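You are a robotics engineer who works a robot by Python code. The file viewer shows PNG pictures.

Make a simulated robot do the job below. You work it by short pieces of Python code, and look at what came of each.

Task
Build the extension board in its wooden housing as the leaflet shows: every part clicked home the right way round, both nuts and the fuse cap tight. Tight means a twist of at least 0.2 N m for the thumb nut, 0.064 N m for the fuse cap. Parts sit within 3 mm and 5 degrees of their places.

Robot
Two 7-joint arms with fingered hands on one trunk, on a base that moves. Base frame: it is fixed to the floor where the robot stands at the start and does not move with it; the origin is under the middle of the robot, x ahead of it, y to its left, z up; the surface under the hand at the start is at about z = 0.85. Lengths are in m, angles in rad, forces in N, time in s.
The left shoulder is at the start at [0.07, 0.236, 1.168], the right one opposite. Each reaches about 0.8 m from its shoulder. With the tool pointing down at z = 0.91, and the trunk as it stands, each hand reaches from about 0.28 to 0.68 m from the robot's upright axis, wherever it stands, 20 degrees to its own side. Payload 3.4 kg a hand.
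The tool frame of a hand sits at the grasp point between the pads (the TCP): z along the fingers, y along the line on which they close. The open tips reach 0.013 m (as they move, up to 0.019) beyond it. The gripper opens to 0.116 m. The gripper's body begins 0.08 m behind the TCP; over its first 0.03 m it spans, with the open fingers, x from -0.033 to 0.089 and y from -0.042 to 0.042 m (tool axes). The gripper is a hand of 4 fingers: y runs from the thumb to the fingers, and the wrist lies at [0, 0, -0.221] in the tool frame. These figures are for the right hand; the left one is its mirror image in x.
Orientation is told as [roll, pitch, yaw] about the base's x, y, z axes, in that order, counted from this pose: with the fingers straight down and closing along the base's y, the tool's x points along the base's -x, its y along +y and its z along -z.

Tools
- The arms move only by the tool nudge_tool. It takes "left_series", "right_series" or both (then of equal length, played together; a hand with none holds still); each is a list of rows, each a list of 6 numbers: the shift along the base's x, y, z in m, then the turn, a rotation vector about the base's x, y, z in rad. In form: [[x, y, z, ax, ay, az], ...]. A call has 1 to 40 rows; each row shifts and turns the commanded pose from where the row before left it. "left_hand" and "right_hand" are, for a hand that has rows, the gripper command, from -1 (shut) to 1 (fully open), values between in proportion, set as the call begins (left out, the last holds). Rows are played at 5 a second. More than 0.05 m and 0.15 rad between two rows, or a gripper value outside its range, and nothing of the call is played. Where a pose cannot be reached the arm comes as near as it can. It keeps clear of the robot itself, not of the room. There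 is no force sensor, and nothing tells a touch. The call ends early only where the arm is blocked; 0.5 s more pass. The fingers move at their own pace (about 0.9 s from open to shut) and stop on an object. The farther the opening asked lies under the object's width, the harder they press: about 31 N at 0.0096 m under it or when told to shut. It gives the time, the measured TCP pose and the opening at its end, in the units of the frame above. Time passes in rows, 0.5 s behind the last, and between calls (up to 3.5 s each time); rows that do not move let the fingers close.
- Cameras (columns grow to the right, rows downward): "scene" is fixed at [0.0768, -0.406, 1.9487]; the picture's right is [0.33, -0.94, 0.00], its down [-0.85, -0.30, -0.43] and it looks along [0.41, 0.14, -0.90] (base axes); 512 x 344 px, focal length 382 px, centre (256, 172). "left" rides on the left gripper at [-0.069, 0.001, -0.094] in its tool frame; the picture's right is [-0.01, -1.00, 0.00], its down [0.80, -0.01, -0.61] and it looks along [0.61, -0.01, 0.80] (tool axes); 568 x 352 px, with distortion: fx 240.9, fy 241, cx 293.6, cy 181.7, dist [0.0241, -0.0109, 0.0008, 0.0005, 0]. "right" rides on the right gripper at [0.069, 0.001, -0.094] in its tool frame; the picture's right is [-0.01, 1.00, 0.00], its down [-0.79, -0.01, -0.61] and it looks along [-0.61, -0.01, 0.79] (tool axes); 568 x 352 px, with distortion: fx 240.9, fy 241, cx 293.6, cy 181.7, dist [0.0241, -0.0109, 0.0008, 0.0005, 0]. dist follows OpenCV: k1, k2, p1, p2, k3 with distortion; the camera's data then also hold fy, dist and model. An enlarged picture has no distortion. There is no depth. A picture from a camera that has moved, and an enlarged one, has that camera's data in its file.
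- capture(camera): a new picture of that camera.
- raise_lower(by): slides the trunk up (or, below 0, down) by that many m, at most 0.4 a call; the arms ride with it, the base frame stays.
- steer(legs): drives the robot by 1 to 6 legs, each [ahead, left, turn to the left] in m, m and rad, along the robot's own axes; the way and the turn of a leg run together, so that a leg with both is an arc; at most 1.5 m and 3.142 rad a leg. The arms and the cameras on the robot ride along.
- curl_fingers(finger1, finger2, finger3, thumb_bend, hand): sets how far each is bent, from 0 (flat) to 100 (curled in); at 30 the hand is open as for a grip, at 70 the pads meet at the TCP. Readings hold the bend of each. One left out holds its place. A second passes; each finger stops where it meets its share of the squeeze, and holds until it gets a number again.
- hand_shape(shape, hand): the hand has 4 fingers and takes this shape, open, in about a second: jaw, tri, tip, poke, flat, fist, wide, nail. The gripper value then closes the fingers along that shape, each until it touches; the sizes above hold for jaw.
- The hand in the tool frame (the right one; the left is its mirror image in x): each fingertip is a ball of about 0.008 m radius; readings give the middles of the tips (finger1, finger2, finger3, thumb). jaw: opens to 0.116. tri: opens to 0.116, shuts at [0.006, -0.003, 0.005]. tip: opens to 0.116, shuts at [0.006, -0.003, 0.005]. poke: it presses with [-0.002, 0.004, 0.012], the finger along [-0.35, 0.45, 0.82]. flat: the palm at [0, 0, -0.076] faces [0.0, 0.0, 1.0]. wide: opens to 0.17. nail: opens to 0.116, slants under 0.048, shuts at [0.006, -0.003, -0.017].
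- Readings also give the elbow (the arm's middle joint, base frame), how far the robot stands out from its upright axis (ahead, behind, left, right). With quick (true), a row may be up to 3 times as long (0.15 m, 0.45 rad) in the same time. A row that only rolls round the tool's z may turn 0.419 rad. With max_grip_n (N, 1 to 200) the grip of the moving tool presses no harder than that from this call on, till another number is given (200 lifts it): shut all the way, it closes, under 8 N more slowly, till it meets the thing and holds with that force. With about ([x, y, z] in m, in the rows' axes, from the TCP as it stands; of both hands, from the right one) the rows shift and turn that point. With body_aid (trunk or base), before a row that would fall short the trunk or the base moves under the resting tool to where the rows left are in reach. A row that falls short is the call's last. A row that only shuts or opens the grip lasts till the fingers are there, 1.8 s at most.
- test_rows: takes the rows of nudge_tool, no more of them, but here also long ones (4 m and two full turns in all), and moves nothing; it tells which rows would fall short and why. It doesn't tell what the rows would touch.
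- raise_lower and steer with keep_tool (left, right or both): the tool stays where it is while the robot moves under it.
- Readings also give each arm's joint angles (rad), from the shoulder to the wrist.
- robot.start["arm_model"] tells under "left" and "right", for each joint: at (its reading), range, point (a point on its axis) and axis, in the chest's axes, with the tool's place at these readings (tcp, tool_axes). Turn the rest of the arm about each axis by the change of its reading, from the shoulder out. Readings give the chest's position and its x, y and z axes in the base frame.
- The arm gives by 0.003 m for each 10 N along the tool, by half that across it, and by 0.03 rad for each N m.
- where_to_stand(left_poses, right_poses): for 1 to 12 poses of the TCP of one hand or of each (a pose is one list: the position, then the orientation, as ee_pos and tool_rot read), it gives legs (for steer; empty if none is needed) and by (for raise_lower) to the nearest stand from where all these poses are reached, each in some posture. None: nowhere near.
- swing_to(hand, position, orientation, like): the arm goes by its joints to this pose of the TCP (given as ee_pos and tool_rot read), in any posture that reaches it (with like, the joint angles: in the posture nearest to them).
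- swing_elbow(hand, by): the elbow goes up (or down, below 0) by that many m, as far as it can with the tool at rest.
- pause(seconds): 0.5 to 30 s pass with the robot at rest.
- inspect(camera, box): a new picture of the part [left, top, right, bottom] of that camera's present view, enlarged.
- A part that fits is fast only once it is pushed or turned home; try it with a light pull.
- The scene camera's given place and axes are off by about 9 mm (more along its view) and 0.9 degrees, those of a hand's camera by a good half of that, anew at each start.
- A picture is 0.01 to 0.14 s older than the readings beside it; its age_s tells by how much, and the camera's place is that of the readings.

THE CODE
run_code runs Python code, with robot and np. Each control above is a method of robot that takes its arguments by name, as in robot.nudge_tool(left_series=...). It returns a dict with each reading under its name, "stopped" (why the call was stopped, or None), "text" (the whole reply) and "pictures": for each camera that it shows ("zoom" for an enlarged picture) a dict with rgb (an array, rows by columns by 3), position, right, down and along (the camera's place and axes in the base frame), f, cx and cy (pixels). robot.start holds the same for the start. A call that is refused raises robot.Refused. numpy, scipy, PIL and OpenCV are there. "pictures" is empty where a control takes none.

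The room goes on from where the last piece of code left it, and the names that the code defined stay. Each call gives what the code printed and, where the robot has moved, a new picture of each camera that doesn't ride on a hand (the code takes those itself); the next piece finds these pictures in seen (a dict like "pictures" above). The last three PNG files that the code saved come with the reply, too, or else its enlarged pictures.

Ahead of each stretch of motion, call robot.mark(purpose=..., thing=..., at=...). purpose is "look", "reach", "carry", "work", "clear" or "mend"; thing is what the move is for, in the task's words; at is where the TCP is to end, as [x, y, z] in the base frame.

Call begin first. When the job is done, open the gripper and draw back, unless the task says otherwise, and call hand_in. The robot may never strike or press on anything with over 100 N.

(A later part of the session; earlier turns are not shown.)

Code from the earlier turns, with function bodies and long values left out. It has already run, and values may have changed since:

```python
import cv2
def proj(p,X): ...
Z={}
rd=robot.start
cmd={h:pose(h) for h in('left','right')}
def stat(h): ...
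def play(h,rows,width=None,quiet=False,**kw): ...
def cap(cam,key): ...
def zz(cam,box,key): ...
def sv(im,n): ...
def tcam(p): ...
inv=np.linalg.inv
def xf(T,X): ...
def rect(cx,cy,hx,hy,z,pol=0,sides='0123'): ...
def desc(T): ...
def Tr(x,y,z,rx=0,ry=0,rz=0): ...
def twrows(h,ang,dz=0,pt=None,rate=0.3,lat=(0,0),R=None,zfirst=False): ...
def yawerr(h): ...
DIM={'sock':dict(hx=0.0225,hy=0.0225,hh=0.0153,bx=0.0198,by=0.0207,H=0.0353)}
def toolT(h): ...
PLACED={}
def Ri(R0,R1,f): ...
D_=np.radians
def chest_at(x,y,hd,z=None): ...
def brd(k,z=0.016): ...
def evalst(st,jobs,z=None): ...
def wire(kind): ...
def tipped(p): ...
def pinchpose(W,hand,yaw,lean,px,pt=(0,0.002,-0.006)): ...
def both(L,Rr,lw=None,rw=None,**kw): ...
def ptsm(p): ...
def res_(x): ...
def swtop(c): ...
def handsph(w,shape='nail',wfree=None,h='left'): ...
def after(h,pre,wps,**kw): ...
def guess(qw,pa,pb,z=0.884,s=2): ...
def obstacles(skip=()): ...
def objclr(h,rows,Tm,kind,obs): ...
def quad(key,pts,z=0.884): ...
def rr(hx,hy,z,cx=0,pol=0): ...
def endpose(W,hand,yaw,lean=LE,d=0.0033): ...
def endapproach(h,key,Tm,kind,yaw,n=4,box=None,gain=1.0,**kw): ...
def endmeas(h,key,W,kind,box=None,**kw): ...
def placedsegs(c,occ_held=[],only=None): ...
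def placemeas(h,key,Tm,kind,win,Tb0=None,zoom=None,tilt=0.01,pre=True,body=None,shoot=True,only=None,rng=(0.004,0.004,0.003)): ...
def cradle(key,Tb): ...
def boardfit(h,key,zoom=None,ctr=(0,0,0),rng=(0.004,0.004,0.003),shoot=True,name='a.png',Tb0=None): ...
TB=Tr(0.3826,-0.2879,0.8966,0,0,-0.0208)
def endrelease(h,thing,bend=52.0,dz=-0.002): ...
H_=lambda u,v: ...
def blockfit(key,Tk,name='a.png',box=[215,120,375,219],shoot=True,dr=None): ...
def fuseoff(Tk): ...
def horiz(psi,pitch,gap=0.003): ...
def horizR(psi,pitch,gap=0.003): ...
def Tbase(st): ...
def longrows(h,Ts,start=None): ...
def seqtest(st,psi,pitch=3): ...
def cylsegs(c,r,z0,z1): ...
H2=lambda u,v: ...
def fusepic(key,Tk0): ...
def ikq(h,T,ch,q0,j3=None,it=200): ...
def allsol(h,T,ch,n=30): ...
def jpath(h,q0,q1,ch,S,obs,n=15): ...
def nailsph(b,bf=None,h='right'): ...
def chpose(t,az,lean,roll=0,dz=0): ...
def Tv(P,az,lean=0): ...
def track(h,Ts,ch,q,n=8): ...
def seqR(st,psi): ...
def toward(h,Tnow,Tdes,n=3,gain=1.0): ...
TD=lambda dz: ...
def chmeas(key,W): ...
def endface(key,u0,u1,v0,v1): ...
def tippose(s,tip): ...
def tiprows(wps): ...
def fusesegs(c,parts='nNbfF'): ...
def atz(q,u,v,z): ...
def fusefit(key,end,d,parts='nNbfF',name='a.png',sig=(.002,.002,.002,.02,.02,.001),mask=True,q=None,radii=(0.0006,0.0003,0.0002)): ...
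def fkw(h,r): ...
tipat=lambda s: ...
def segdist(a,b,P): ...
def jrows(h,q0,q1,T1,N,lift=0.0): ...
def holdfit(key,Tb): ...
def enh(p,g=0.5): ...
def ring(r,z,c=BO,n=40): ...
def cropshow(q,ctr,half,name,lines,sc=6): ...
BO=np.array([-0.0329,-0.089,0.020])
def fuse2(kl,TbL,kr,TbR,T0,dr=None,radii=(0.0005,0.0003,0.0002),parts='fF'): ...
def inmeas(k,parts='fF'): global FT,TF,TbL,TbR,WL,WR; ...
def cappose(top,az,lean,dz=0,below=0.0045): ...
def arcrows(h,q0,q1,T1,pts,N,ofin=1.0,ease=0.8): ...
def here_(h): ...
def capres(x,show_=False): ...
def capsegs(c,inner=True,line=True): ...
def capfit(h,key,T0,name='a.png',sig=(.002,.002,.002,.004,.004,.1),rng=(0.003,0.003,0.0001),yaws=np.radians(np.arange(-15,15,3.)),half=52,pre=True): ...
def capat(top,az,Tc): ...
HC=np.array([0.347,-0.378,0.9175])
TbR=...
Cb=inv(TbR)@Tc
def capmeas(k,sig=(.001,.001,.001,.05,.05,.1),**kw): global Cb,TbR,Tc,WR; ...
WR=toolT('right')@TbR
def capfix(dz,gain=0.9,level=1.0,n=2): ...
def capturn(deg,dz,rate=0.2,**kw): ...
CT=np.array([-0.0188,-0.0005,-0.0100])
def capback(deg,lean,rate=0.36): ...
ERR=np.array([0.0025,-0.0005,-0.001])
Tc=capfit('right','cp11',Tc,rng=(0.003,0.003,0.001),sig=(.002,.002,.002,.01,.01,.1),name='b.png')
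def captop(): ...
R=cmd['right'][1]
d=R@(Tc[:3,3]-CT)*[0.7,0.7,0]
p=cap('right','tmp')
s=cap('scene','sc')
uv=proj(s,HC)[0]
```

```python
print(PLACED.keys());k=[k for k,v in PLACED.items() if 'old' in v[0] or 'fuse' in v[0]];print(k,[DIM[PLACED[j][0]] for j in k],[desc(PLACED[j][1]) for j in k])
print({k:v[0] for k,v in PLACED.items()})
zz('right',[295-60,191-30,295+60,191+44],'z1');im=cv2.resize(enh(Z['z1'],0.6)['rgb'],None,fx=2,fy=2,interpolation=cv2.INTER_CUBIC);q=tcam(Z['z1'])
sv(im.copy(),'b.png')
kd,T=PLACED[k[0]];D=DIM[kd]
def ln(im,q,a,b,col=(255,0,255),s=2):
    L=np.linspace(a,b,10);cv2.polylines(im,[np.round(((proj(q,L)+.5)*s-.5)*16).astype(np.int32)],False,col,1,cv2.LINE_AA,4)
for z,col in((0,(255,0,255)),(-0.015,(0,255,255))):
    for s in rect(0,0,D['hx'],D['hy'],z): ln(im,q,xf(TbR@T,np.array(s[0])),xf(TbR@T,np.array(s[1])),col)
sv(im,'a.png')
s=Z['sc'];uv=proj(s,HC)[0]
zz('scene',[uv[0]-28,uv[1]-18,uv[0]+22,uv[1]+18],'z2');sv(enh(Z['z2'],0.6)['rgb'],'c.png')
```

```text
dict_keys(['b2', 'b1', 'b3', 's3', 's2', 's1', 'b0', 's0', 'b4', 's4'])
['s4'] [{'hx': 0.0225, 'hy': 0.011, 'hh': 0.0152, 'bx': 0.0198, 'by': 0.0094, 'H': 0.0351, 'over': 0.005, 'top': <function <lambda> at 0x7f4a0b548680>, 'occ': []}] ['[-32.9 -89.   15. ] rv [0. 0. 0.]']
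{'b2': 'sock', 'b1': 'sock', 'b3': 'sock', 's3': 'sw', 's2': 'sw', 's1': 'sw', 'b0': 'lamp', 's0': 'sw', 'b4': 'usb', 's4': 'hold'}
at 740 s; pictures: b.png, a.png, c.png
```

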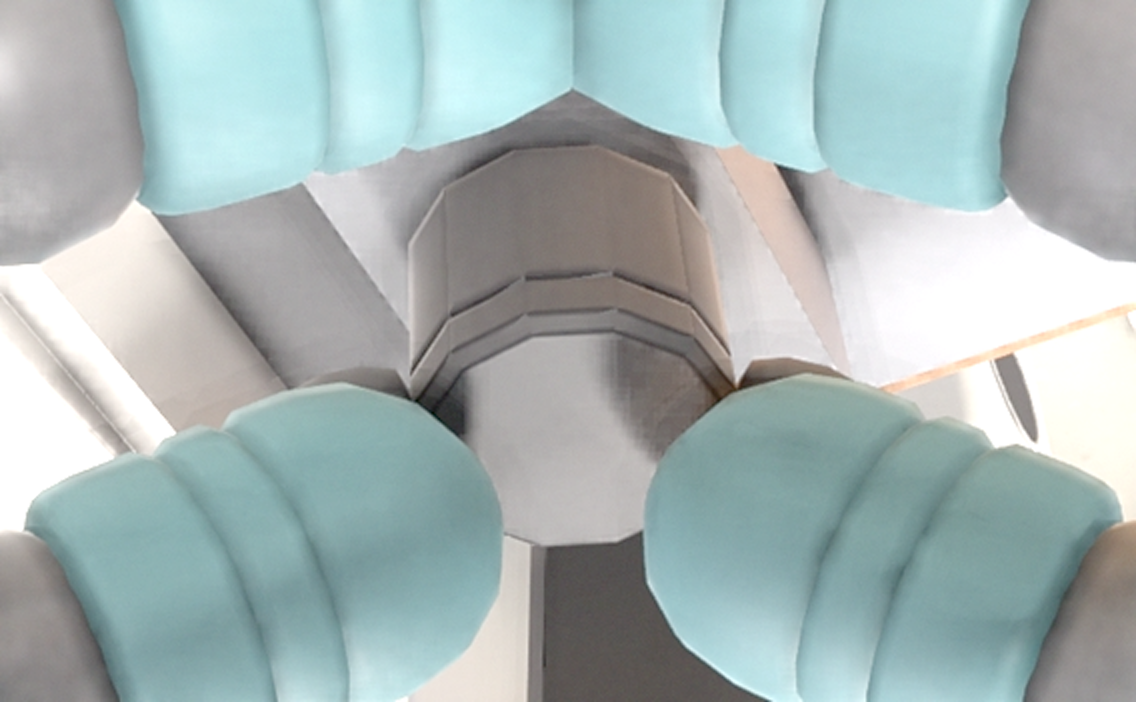

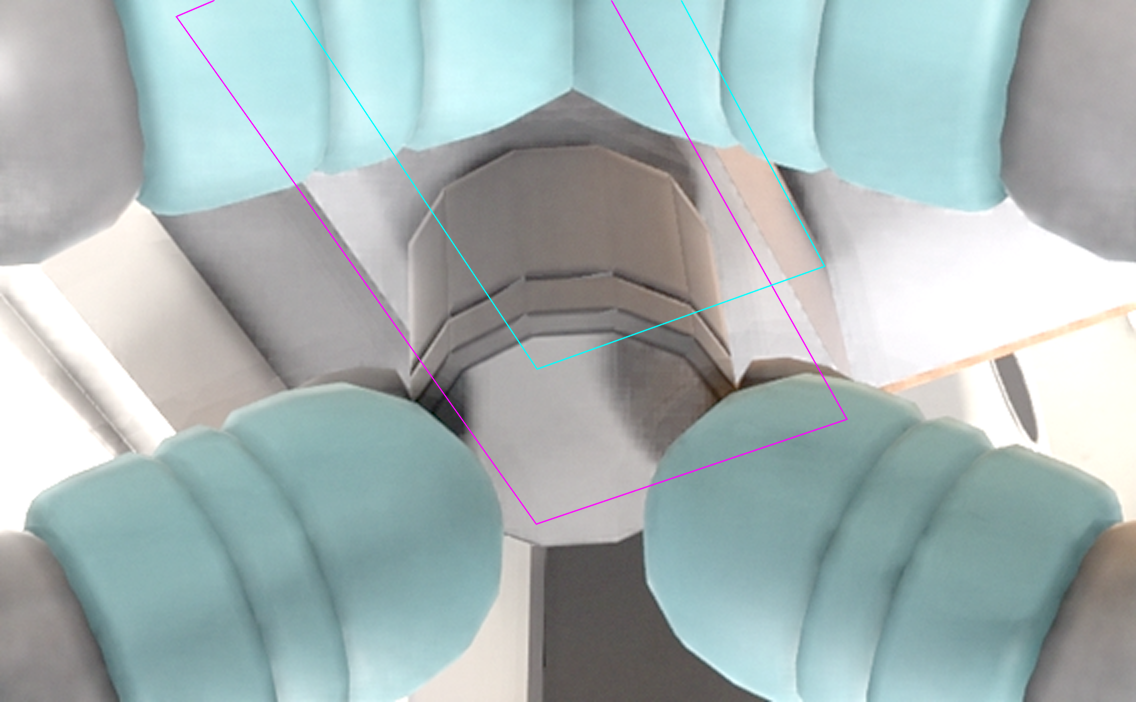

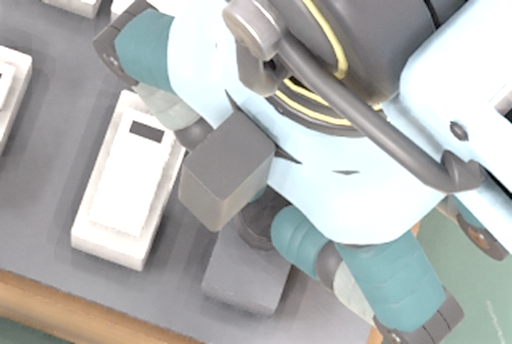

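```python
stat('right')
def capturn(deg,dz,rate=0.2,lat=(0,0),**kw):
    P=cmd['right'][0];rows=twrows('right',-D_(deg),dz=dz,pt=Tc[:3,3].copy(),rate=rate,lat=lat)
    robot.mark(purpose='work',thing='fuse cap',at=[float(x) for x in P+np.sum(rows,0)[:3]])
    play('right',rows,quick=rate>0.14,**kw);print(rd['right_fingertips'],'yaw lag',round(yawerr('right'),4))
capturn(25,-0.0008,rate=0.13,lat=(0.0004,0.0024))
capmeas('k10',pre=False);captop()
def holdpic(name='c.png'):
    zz('right',[295-60,191-30,295+60,191+44],'z1');im=cv2.resize(enh(Z['z1'],0.6)['rgb'],None,fx=2,fy=2,interpolation=cv2.INTER_CUBIC);q=tcam(Z['z1'])
    kd,T=PLACED['s4'];D=DIM[kd]
    for z,col in((0,(255,0,255)),(-0.015,(0,255,255))):
        for s in rect(0,0,D['hx'],D['hy'],z): ln(im,q,xf(TbR@T,np.array(s[0])),xf(TbR@T,np.array(s[1])),col)
    sv(im,name)
holdpic()
```

```text
right pos [ 0.363  -0.3866  0.9203] rot [ 0.004 -0.026  2.674] err mm [ 2.6 -1.4  0.2] erot [-0.008 -0.006  0.004] w 0.0006 q [1.349, 1.011, -1.358, 2.094, -1.62, 1.641, -0.026]
right pos [ 0.3564 -0.3909  0.919 ] rot [-0.003 -0.029  2.238] err mm [ 0.5 -2.2 -0.3] erot [-0.003 -0.006  0.004] w 0.0006 q [1.33, 1.044, -1.339, 2.126, -1.625, 1.627, 0.407]
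[[0.0188, 0.0065, -0.0194], [-0.0187, 0.0114, -0.0167], [-0.0189, -0.0105, -0.0167], [0.0189, -0.0048, -0.0185]] yaw lag 0.0042
  fit n=110 med=0.029mm inl=1.00 dx=[  0.3   0.2   0.2 -19.  -19.1 -41.7]
  cap top in tool [-17.79  -0.14 -10.09] axis [-0.072  0.029 -0.997] world [ 345.6 -377.8  930. ]
  search 1.81 [-0.2  0.2  0.2] 0
  fit n=175 med=0.053mm inl=0.79 dx=[ 0.1 -0.4 -0.5  1.2 -0.9  6.7]
  board [ 381.52 -289.6   897.46] rv [  3.5  -1.  -23.1]
cap bottom - bore [-0.1  -0.14 -2.1 ] axis [-0.053  0.016  0.998]
  top over collar 13.53  (side miss 0.62)  flats in tool 14.2  in board 25.4
at 741 s; pictures: scene, b.png, a.png, c.png
```

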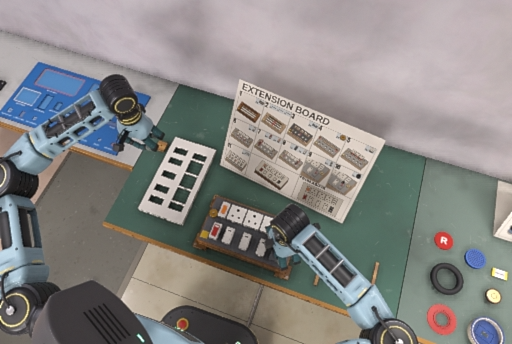

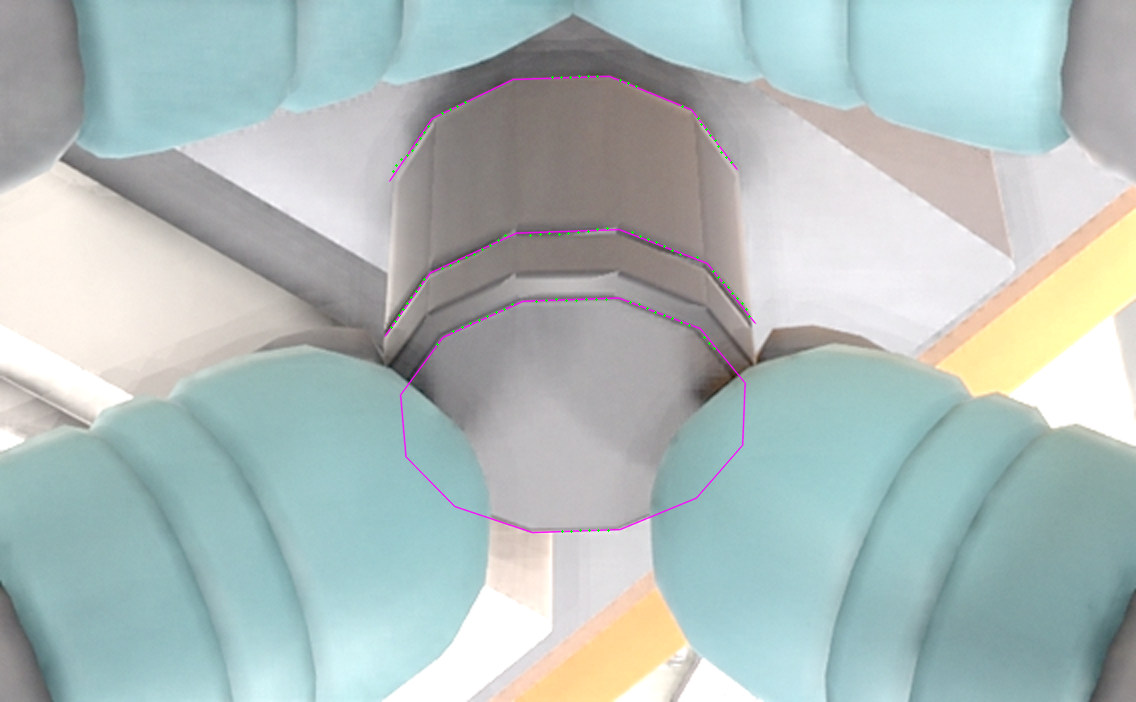

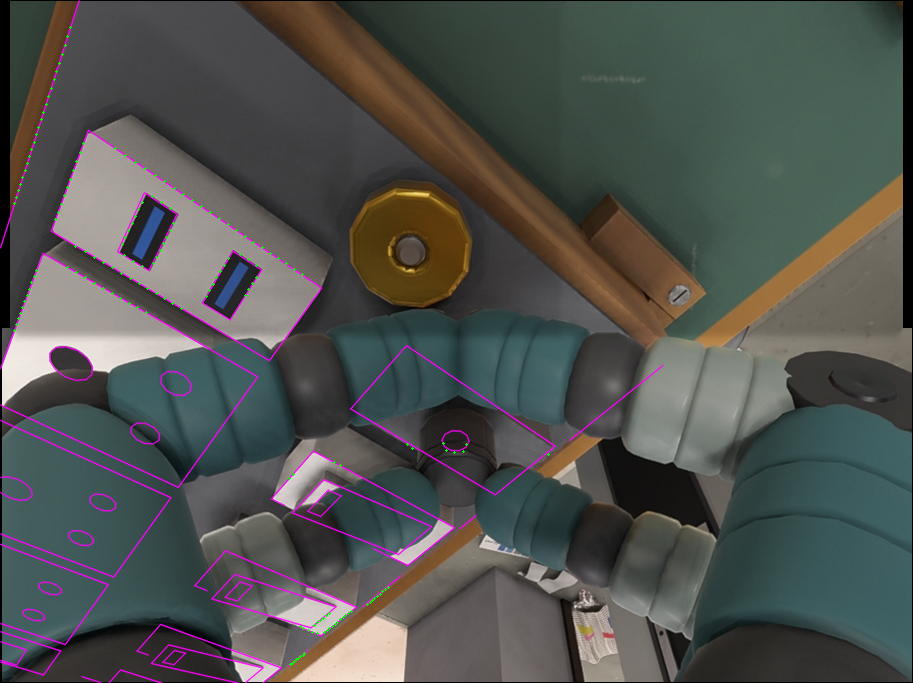

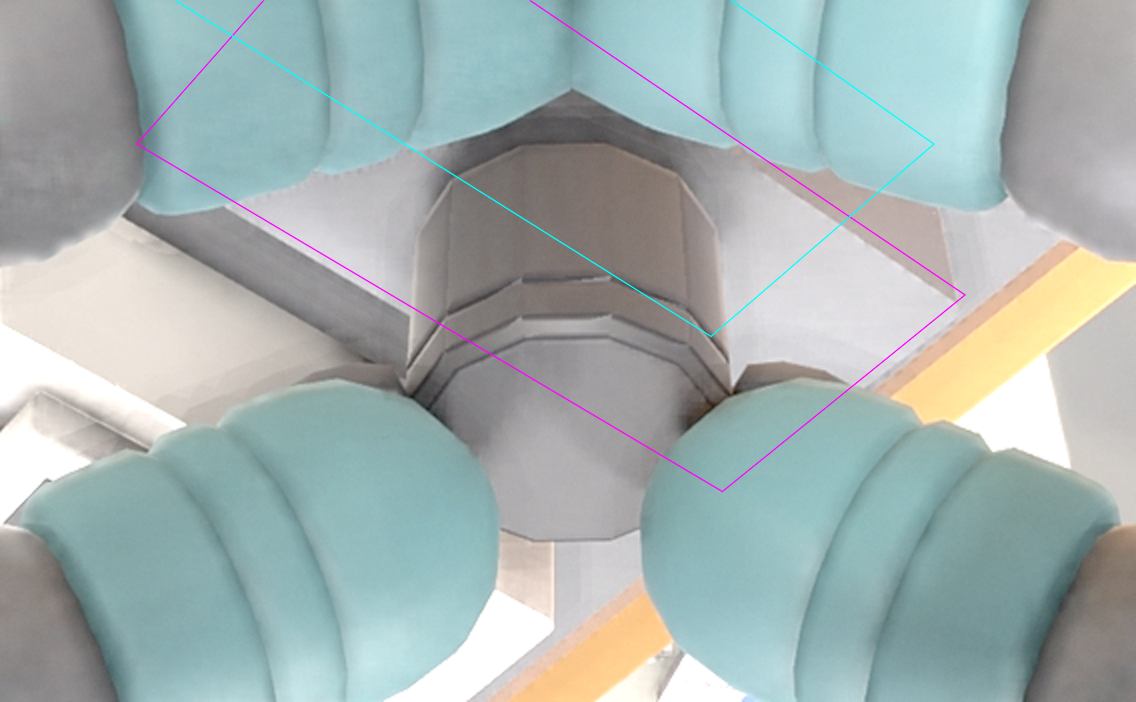

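```python
HIST=[]
def capstep(deg,dz=-0.0002,gain=0.7,key='k11',**kw):
    e=TB[:3,:3]@(xf(Cb,[0,0,-0.008])-BO);lat=-gain*e[:2];print('lat',np.round(lat*1000,2))
    capturn(deg,dz,rate=0.14,lat=tuple(lat),**kw)
    capmeas(key,pre=False);captop();HIST.append((rd['right_joint angles'][6],Tc.copy(),TbR.copy(),yawerr('right')))
capstep(45);holdpic()
```

```text
lat [0.33 0.01]
right pos [ 0.3453 -0.3942  0.9189] rot [-0.006 -0.032  1.45 ] err mm [ 1.9 -2.1 -0.2] erot [-0.004 -0.006  0.001] w 0.0006 q [1.292, 1.098, -1.307, 2.203, -1.644, 1.613, 1.213]
[[0.0188, 0.0065, -0.0194], [-0.0187, 0.0114, -0.0167], [-0.0189, -0.0105, -0.0167], [0.0189, -0.0048, -0.0185]] yaw lag 0.0024
  fit n=110 med=0.022mm inl=1.00 dx=[ 0.   0.1 -0.1 -7.6 10.  -4.9]
  cap top in tool [-17.79  -0.23  -9.99] axis [-0.065  0.019 -0.998] world [ 346.  -377.8  929.3]
  search 1.81 [ 0.2 -0.6 -0.2] 0
  fit n=218 med=0.057mm inl=0.87 dx=[-0.4  0.3  0.2 -5.5 -3.8 -2.4]
  board [ 381.54 -290.08  897.21] rv [ -2.   -4.7 -25.5]
cap bottom - bore [ 0.   -0.2  -2.86] axis [-0.015  0.033  0.999]
  top over collar 12.40  (side miss 0.26)  flats in tool 14.4  in board 10.1
at 743 s; pictures: scene, b.png, a.png, c.png
```

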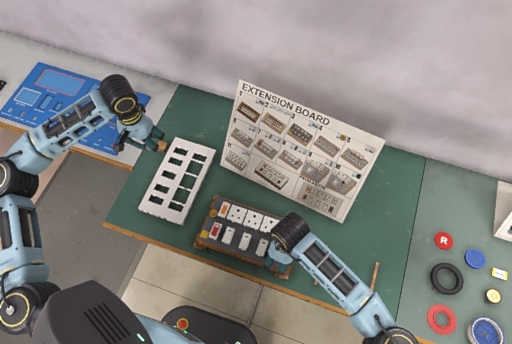

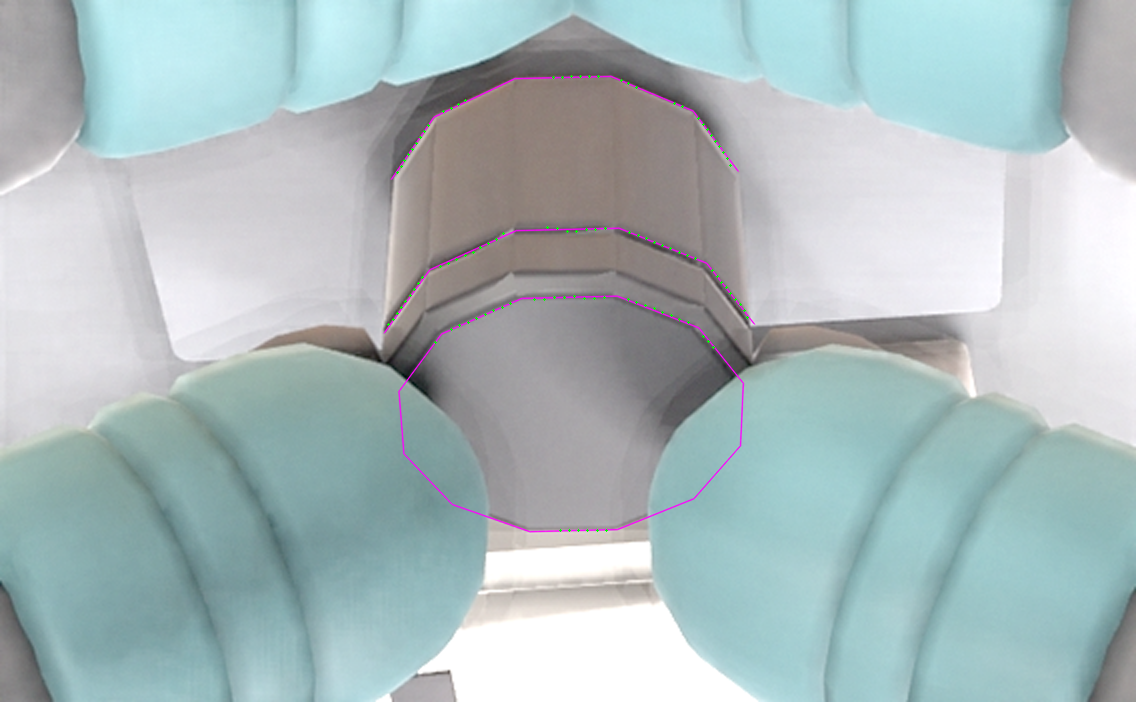

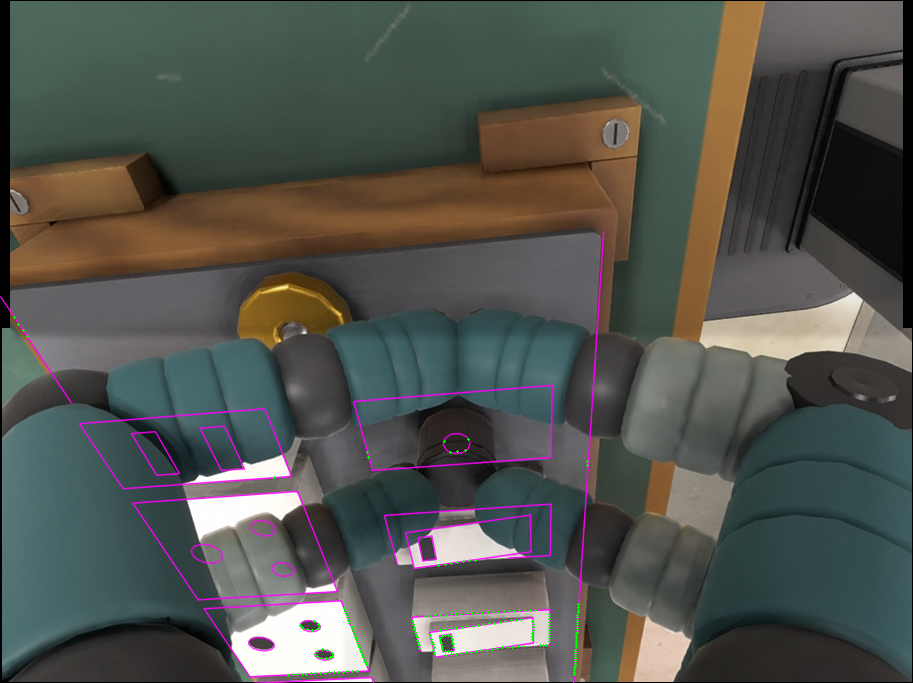

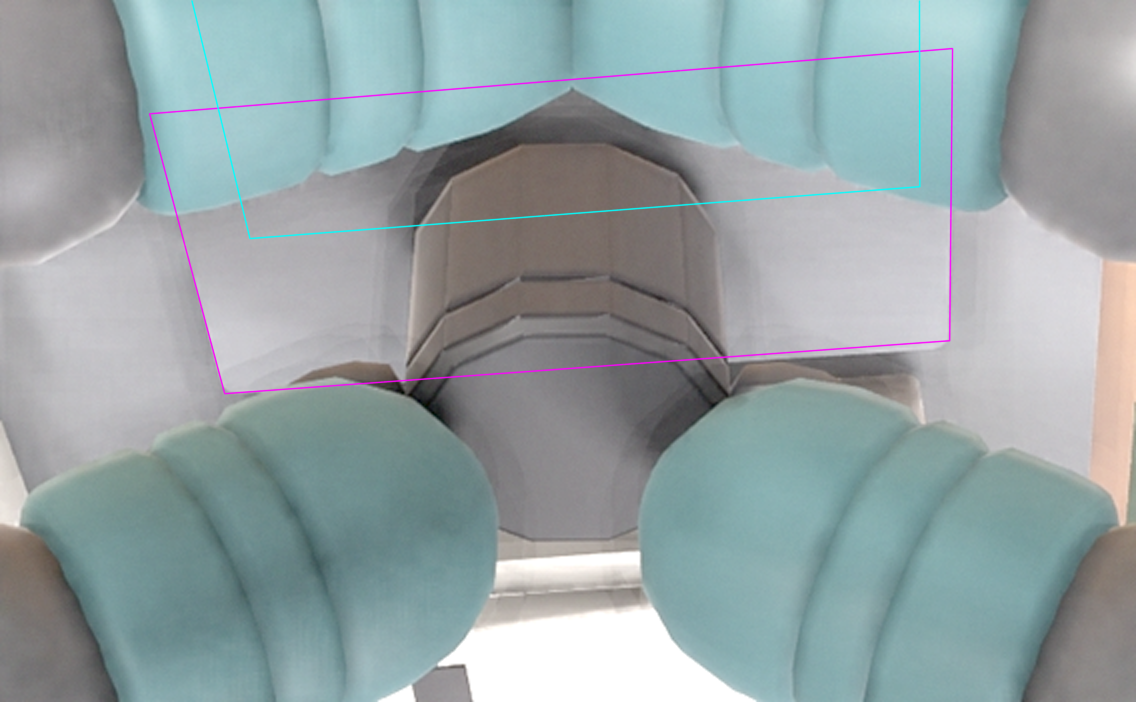

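```python
capstep(45);capstep(42);holdpic()
```

```text
lat [ 0.07 -0.03]
right pos [ 0.3353 -0.3863  0.9188] rot [-0.001 -0.036  0.669] err mm [ 3.4 -0.9 -0.1] erot [-0.    -0.001  0.006] w 0.0006 q [1.304, 1.098, -1.319, 2.26, -1.662, 1.611, 2.054]
[[0.0188, 0.0065, -0.0194], [-0.0187, 0.0114, -0.0167], [-0.0189, -0.0105, -0.0167], [0.0189, -0.0048, -0.0185]] yaw lag 0.0066
  fit n=108 med=0.042mm inl=1.00 dx=[ -0.4   0.1  -0.4  16.8 -22.6  -6.9]
  cap top in tool [-18.22  -0.2   -9.55] axis [-0.082  0.041 -0.996] world [ 348.  -375.4  929.2]
  search 1.88 [-2.2 -1.8  2.2] 0
  fit n=206 med=0.051mm inl=0.85 dx=[ 3.4  2.3 -2.  -2.6  2.9  8.1]
  board [ 382.7  -289.68  897.14] rv [ -4.5  -1.7 -25.4]
cap bottom - bore [ 0.33  1.45 -3.22] axis [0.009 0.057 0.998]
  top over collar 13.56  (side miss 1.46)  flats in tool 14.9  in board 25.0
lat [-0.3  -1.29]
right pos [ 0.3298 -0.375   0.919 ] rot [-0.001 -0.037 -0.063] err mm [ 1.8 -0.6  0.3] erot [-0.001 -0.002  0.007] w 0.0006 q [1.295, 1.047, -1.319, 2.278, -1.691, 1.646, 2.848]
[[0.0188, 0.0065, -0.0194], [-0.0187, 0.0114, -0.0167], [-0.0189, -0.0105, -0.0167], [0.0189, -0.0048, -0.0185]] yaw lag 0.0072
  fit n=118 med=0.040mm inl=1.00 dx=[-0.2 -0.1 -0.2 17.3 26.3 14.1]
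  cap top in tool [-18.37  -0.02  -9.37] axis [-0.052  0.051 -0.997] world [ 348.1 -376.   929.9]
  search 1.82 [ 3.  -0.2 -1.4] 0
  fit n=158 med=0.066mm inl=0.87 dx=[-2.7  0.2  1.4  3.8  0.7 -4.9]
  board [ 382.82 -289.55  897.35] rv [ -0.7  -1.1 -22.4]
cap bottom - bore [-0.07  1.01 -2.4 ] axis [0.018 0.051 0.999]
  top over collar 12.70  (side miss 1.78)  flats in tool 14.0  in board 13.7
at 748 s; pictures: scene, b.png, a.png, c.png
```

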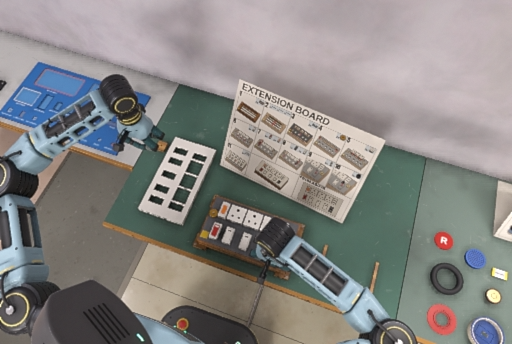

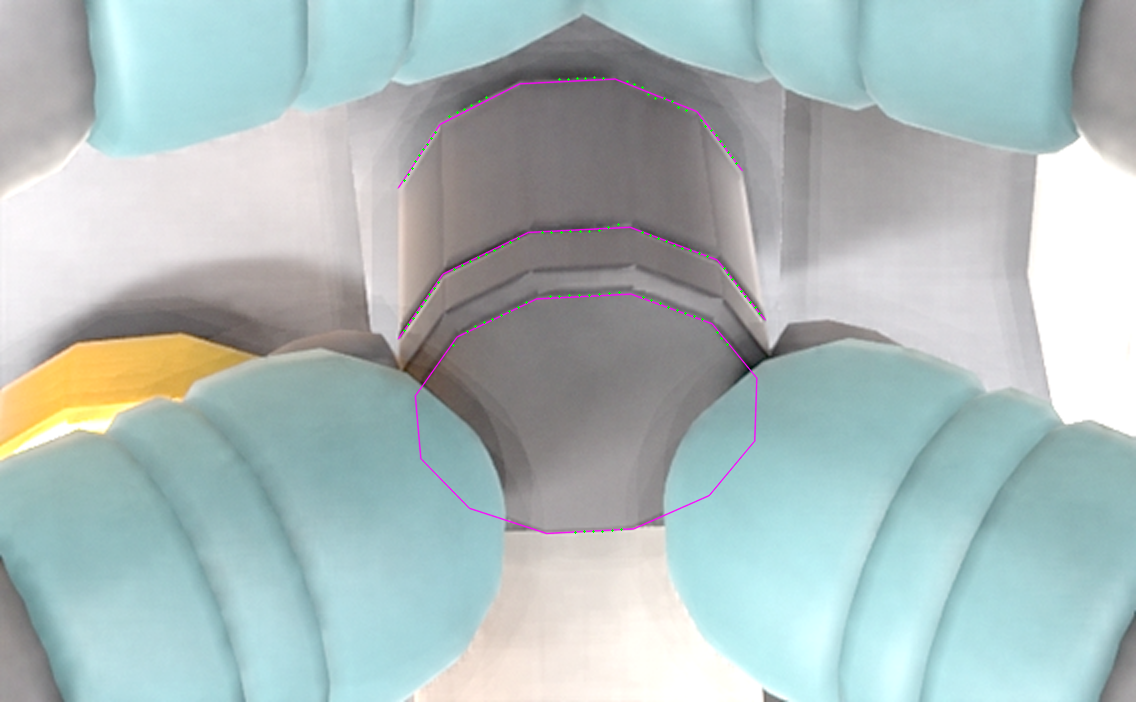

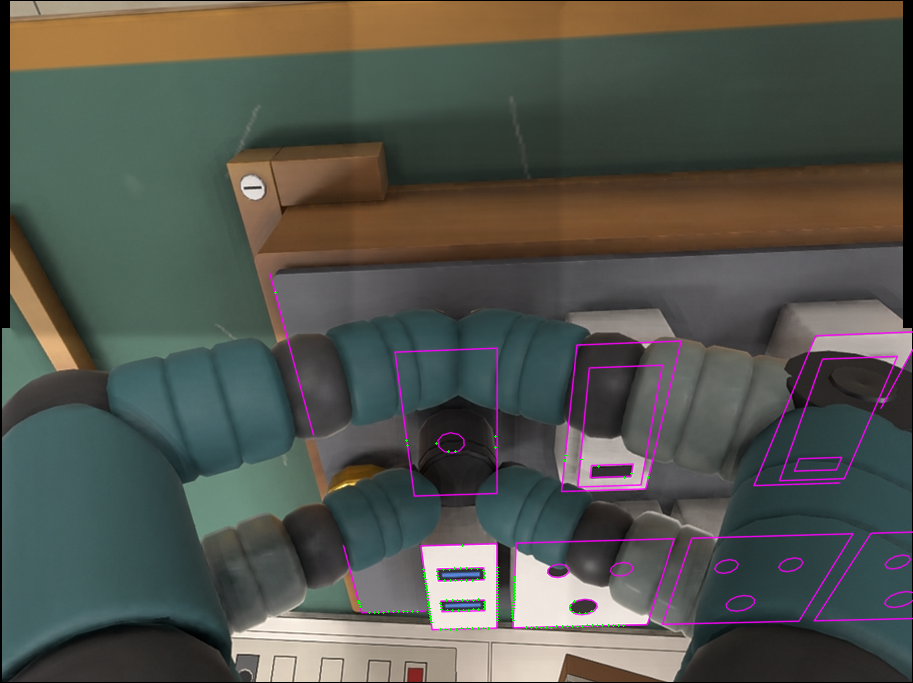

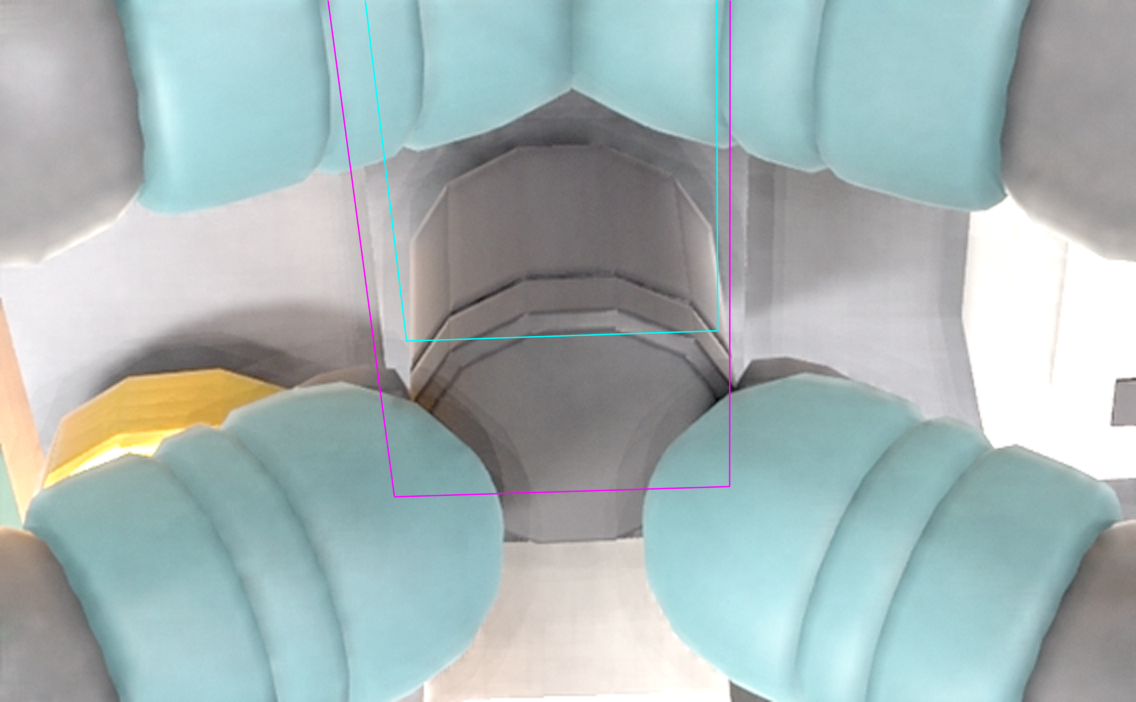

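```python
print(ERR,CT)
W=capback(300,-2)
Tc=inv(toolT('right'))@W;Tc=Tc@Tr(0,0,0,0,0,D_(300));Tc[:3,3]=xf(inv(toolT('right')),xf(WR,BO+[0,0,0.0125]))
Tc=capfit('right','k12',Tc,rng=(0.004,0.004,0.001),sig=(.002,.002,.002,.02,.02,.1),name='b.png');capmeas('k12',pre=False);captop();holdpic()
```

```text
[ 0.0025 -0.0005 -0.001 ] [-0.0188 -0.0005 -0.01  ]
right pos [ 0.3406 -0.362   0.9194] rot [ 0.002 -0.032 -1.116] err mm [ 2.8 -1.5 -0.9] erot [ 0.003 -0.001  0.001] w 0.0244 q [1.388, 0.956, -1.412, 2.203, -1.663, 1.648, -2.354]
  search 1.59 [-1.   1.8 -1. ] 0
  fit n=173 med=0.049mm inl=1.00 dx=[ -0.2   0.1  -0.   -4.4 -18.4 -14.7]
  cap top in tool [-19.78  -0.99  -8.88] axis [-0.014  0.041 -0.999] world [ 347.3 -380.   928.9]
  fit n=178 med=0.042mm inl=1.00 dx=[  0.    0.1   0.1 -22.2 -14.   12.2]
  cap top in tool [-19.81  -1.09  -9.02] axis [-0.034  0.023 -0.999] world [ 347.3 -380.   929.1]
  search 1.7 [-0.6 -1.4  1. ] 0
  fit n=222 med=0.054mm inl=0.81 dx=[-0.3  0.  -0.5 -1.   6.7 -8.2]
  board [ 381.78 -290.95  897.54] rv [ -1.6   5.7 -22.6]
cap bottom - bore [ 0.01 -1.02 -3.79] axis [0.015 0.008 1.   ]
  top over collar 12.09  (side miss 0.20)  flats in tool 13.9  in board 13.5
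at 753 s; pictures: scene, b.png, a.png, c.png
```

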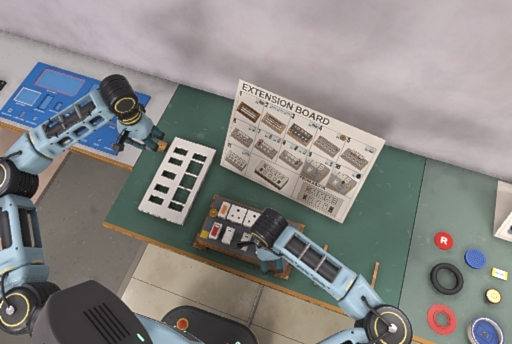

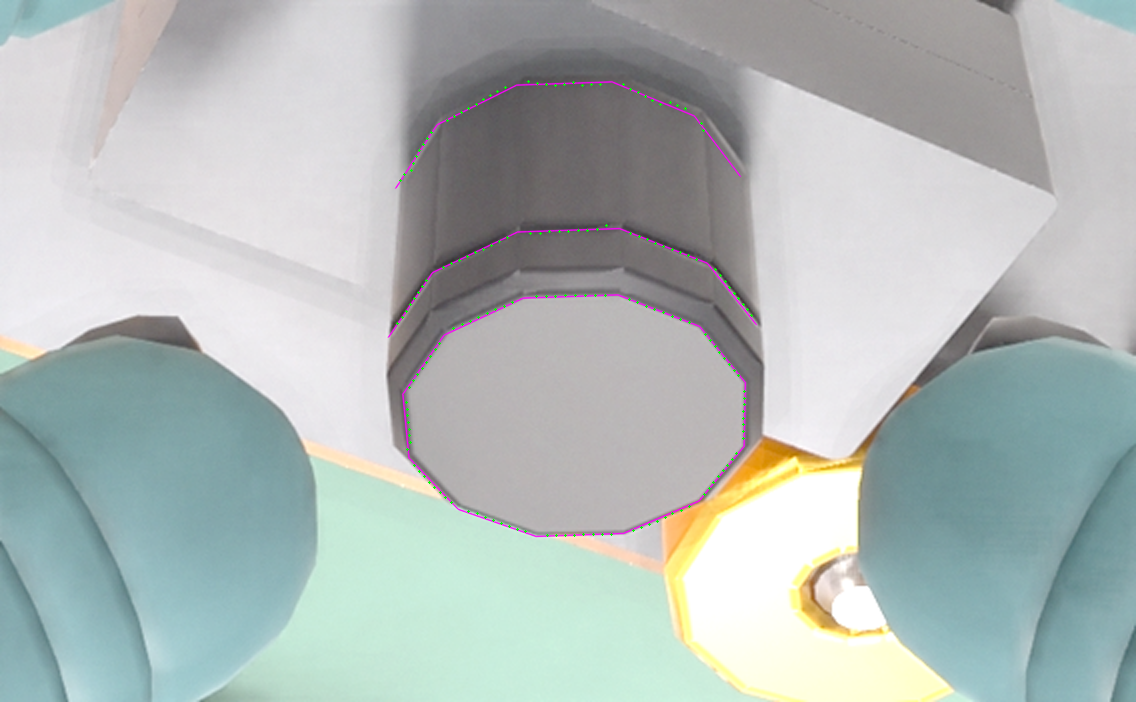

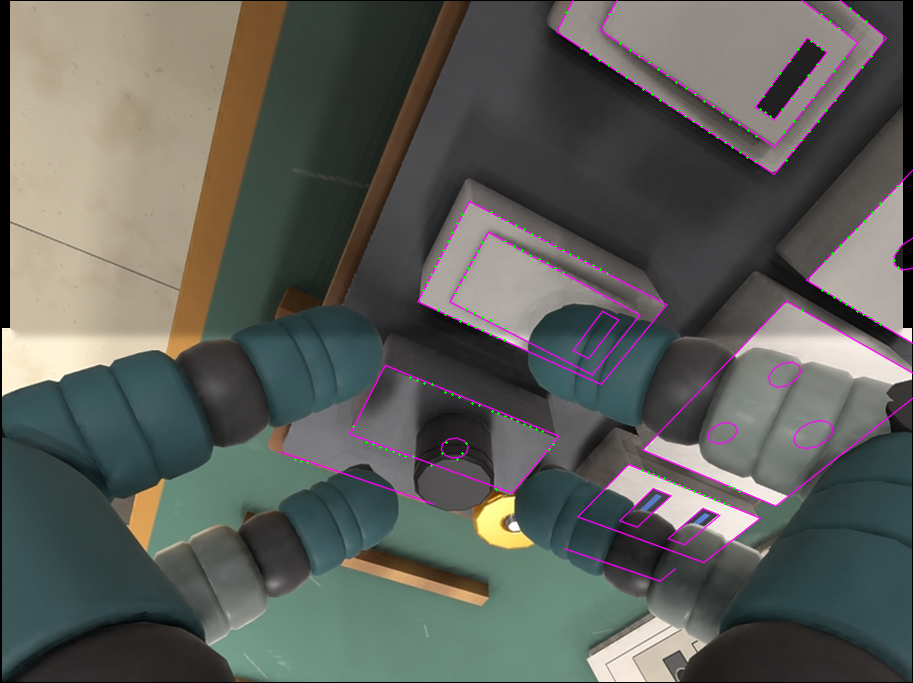

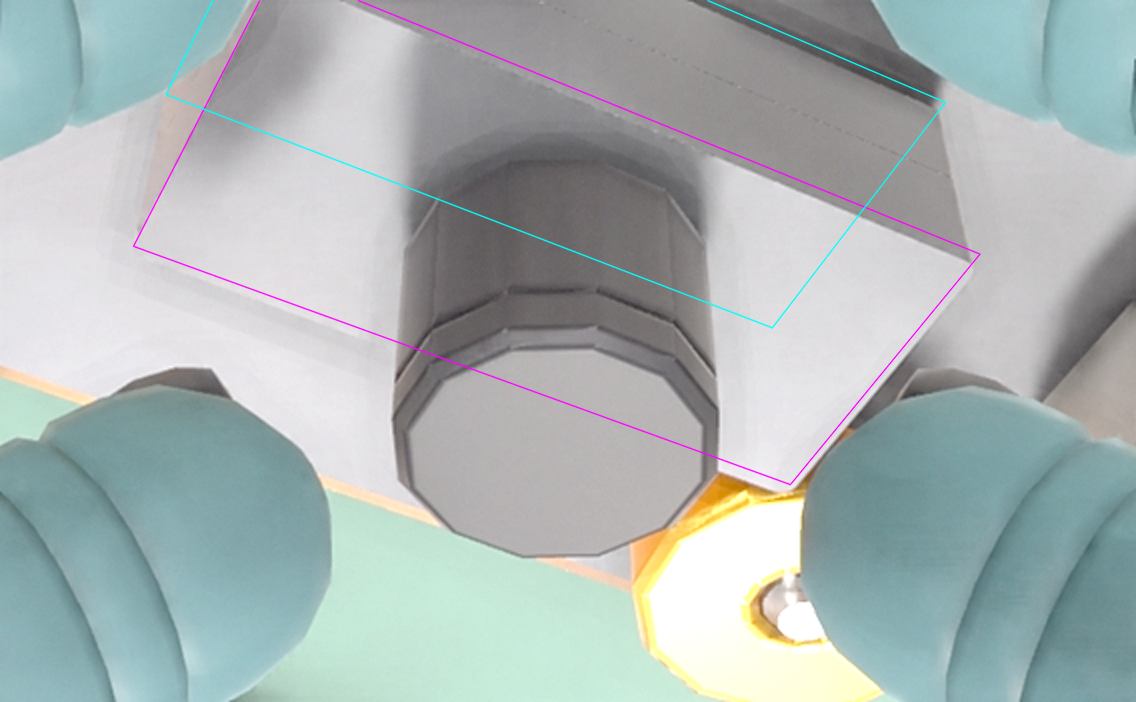

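```python
R=cmd['right'][1];d=R@(Tc[:3,3]-np.array([-0.0184,-0.0002,-0.0098]));print(d)
robot.mark(purpose='work',thing='fuse cap',at=[float(x) for x in cmd['right'][0]+d])
play('right',[[float(x) for x in d]+[0,0,0],[0]*6,[0]*6],width=0.0,max_grip_n=15)
print(rd['right_fingertips'])
Tc[:3,3]=[-0.0184,-0.0002,-0.0098]
Tc=capfit('right','k12',Tc,rng=(0.002,0.002,0.001),sig=(.002,.002,.002,.02,.02,.1),name='b.png');capmeas('k12',pre=False);captop()
def flats(): return np.degrees(np.arctan2(Tc[1,0],Tc[0,0]))%30
for i in range(3):
    f0=flats();capstep(50,gain=0.6)
    if yawerr('right')>0.013 or abs((flats()-f0+15)%30-15)>3.5: print('resistance');break
holdpic()
```

```text
[-0.0002 -0.0017 -0.0007]
right pos [ 0.3394 -0.362   0.9194] rot [ 0.001 -0.034 -1.117] err mm [ 1.8  0.2 -0.2] erot [ 0.001 -0.001 -0.   ] w 0.0 q [1.388, 0.962, -1.412, 2.204, -1.665, 1.648, -2.358]
[[0.0194, 0.0079, -0.0165], [-0.02, 0.0115, -0.0179], [-0.0187, -0.0117, -0.0168], [0.0191, -0.0059, -0.0169]]
  search 1.84 [ 1.4 -0.4  0.4] 0
  fit n=132 med=0.036mm inl=1.00 dx=[  0.3  -0.    0.5 -20.5  -3.   -0.7]
  cap top in tool [-16.7   -0.23 -10.77] axis [-0.042  0.004 -0.999] world [ 346.9 -377.9  930.5]
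  fit n=124 med=0.033mm inl=1.00 dx=[ -0.2   0.1  -0.1  -4.  -15.2  -1.9]
  cap top in tool [-16.91  -0.22 -10.69] axis [-0.058  0.005 -0.998] world [ 347.  -378.1  930.4]
  search 1.76 [ 0.2  0.6 -0.6] 0
  fit n=167 med=0.035mm inl=0.94 dx=[-0.  -0.1 -0.   2.4 -5.   0. ]
  board [ 382.03 -290.44  897.24] rv [  0.7   0.6 -22.6]
cap bottom - bore [-0.34  0.91 -1.79] axis [ 0.013 -0.018  1.   ]
  top over collar 12.59  (side miss 0.16)  flats in tool 14.0  in board 13.3
lat [ 0.14 -0.47]
right pos [ 0.354  -0.3618  0.9193] rot [ 0.002 -0.037 -1.984] err mm [ 2.3  0.8 -0.1] erot [-0.003 -0.001  0.006] w 0.0 q [1.381, 0.925, -1.401, 2.122, -1.649, 1.667, -1.536]
[[0.0189, 0.0055, -0.0194], [-0.0186, 0.0124, -0.0163], [-0.0191, -0.011, -0.0156], [0.0193, -0.0049, -0.019]] yaw lag 0.005
  fit n=93 med=0.033mm inl=1.00 dx=[ 0.6 -0.1 -0.1 19.   4.5 -7.3]
  cap top in tool [-16.35  -0.32 -10.63] axis [-0.048  0.022 -0.999] world [ 347.5 -378.2  930.5]
  search 1.85 [0.2 0.2 1. ] 0
  fit n=317 med=0.059mm inl=0.89 dx=[ 0.1 -0.3 -0.3  3.3  0.6  5.6]
  board [ 382.5  -290.55  898.15] rv [  4.    1.2 -24.9]
cap bottom - bore [-0.12  0.87 -2.35] axis [ 0.012 -0.013  1.   ]
  top over collar 12.01  (side miss 0.20)  flats in tool 14.4  in board 23.3
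lat [ 0.01 -0.47]
right pos [ 0.3622 -0.3749  0.9197] rot [ 0.005 -0.032 -2.858] err mm [ 1.8 -1.5  0.5] erot [-0.004 -0.004  0.004] w 0.0 q [1.349, 0.951, -1.36, 2.077, -1.635, 1.67, -0.737]
[[0.0189, 0.0055, -0.0194], [-0.0186, 0.0124, -0.0163], [-0.0191, -0.0103, -0.0166], [0.0193, -0.0049, -0.019]] yaw lag 0.007
  fit n=93 med=0.032mm inl=1.00 dx=[ -0.4  -0.3  -0.6  39.6 -14.1  29.8]
  cap top in tool [-16.62   0.07 -10.01] axis [-0.051  0.064 -0.997] world [ 347.  -381.3  929.9]
  search 1.87 [-1.  -0.2 -0.6] 0
  fit n=249 med=0.041mm inl=0.94 dx=[ 0.1 -0.3  0.3  0.1  5.4  1.3]
  board [ 381.42 -290.97  897.64] rv [  4.2   6.6 -23.6]
cap bottom - bore [ 0.46 -1.14 -2.51] axis [-0.006 -0.057  0.998]
  top over collar 12.75  (side miss 2.01)  flats in tool 12.7  in board 5.0
lat [-0.23  0.93]
right pos [ 0.3624 -0.3867  0.9198] rot [ 0.002 -0.026  2.556] err mm [ 4.4 -0.6  0.8] erot [-0.007 -0.006  0.008] w 0.0 q [1.326, 1.016, -1.342, 2.105, -1.63, 1.641, 0.094]
[[0.0189, 0.0055, -0.0194], [-0.0186, 0.0124, -0.0163], [-0.0192, -0.0106, -0.0156], [0.0193, -0.0049, -0.019]] yaw lag 0.0096
  fit n=77 med=0.039mm inl=1.00 dx=[ -0.5   0.3  -0.4  15.5 -26.7 -40.5]
  cap top in tool [-17.16  -0.1   -9.59] axis [-0.072  0.086 -0.994] world [ 346.1 -378.8  930.5]
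  search 1.87 [1. 1. 1.] 0
  fit n=185 med=0.049mm inl=0.85 dx=[ 0.   0.  -0.2  1.8 -4.9  1.4]
  board [ 382.44 -289.89  898.69] rv [  5.9   1.6 -22.2]
cap bottom - bore [-0.23  0.15 -2.63] axis [-0.085 -0.043  0.995]
  top over collar 13.34  (side miss 1.21)  flats in tool 15.1  in board 12.7
at 760 s; pictures: scene, b.png, a.png, c.png
```

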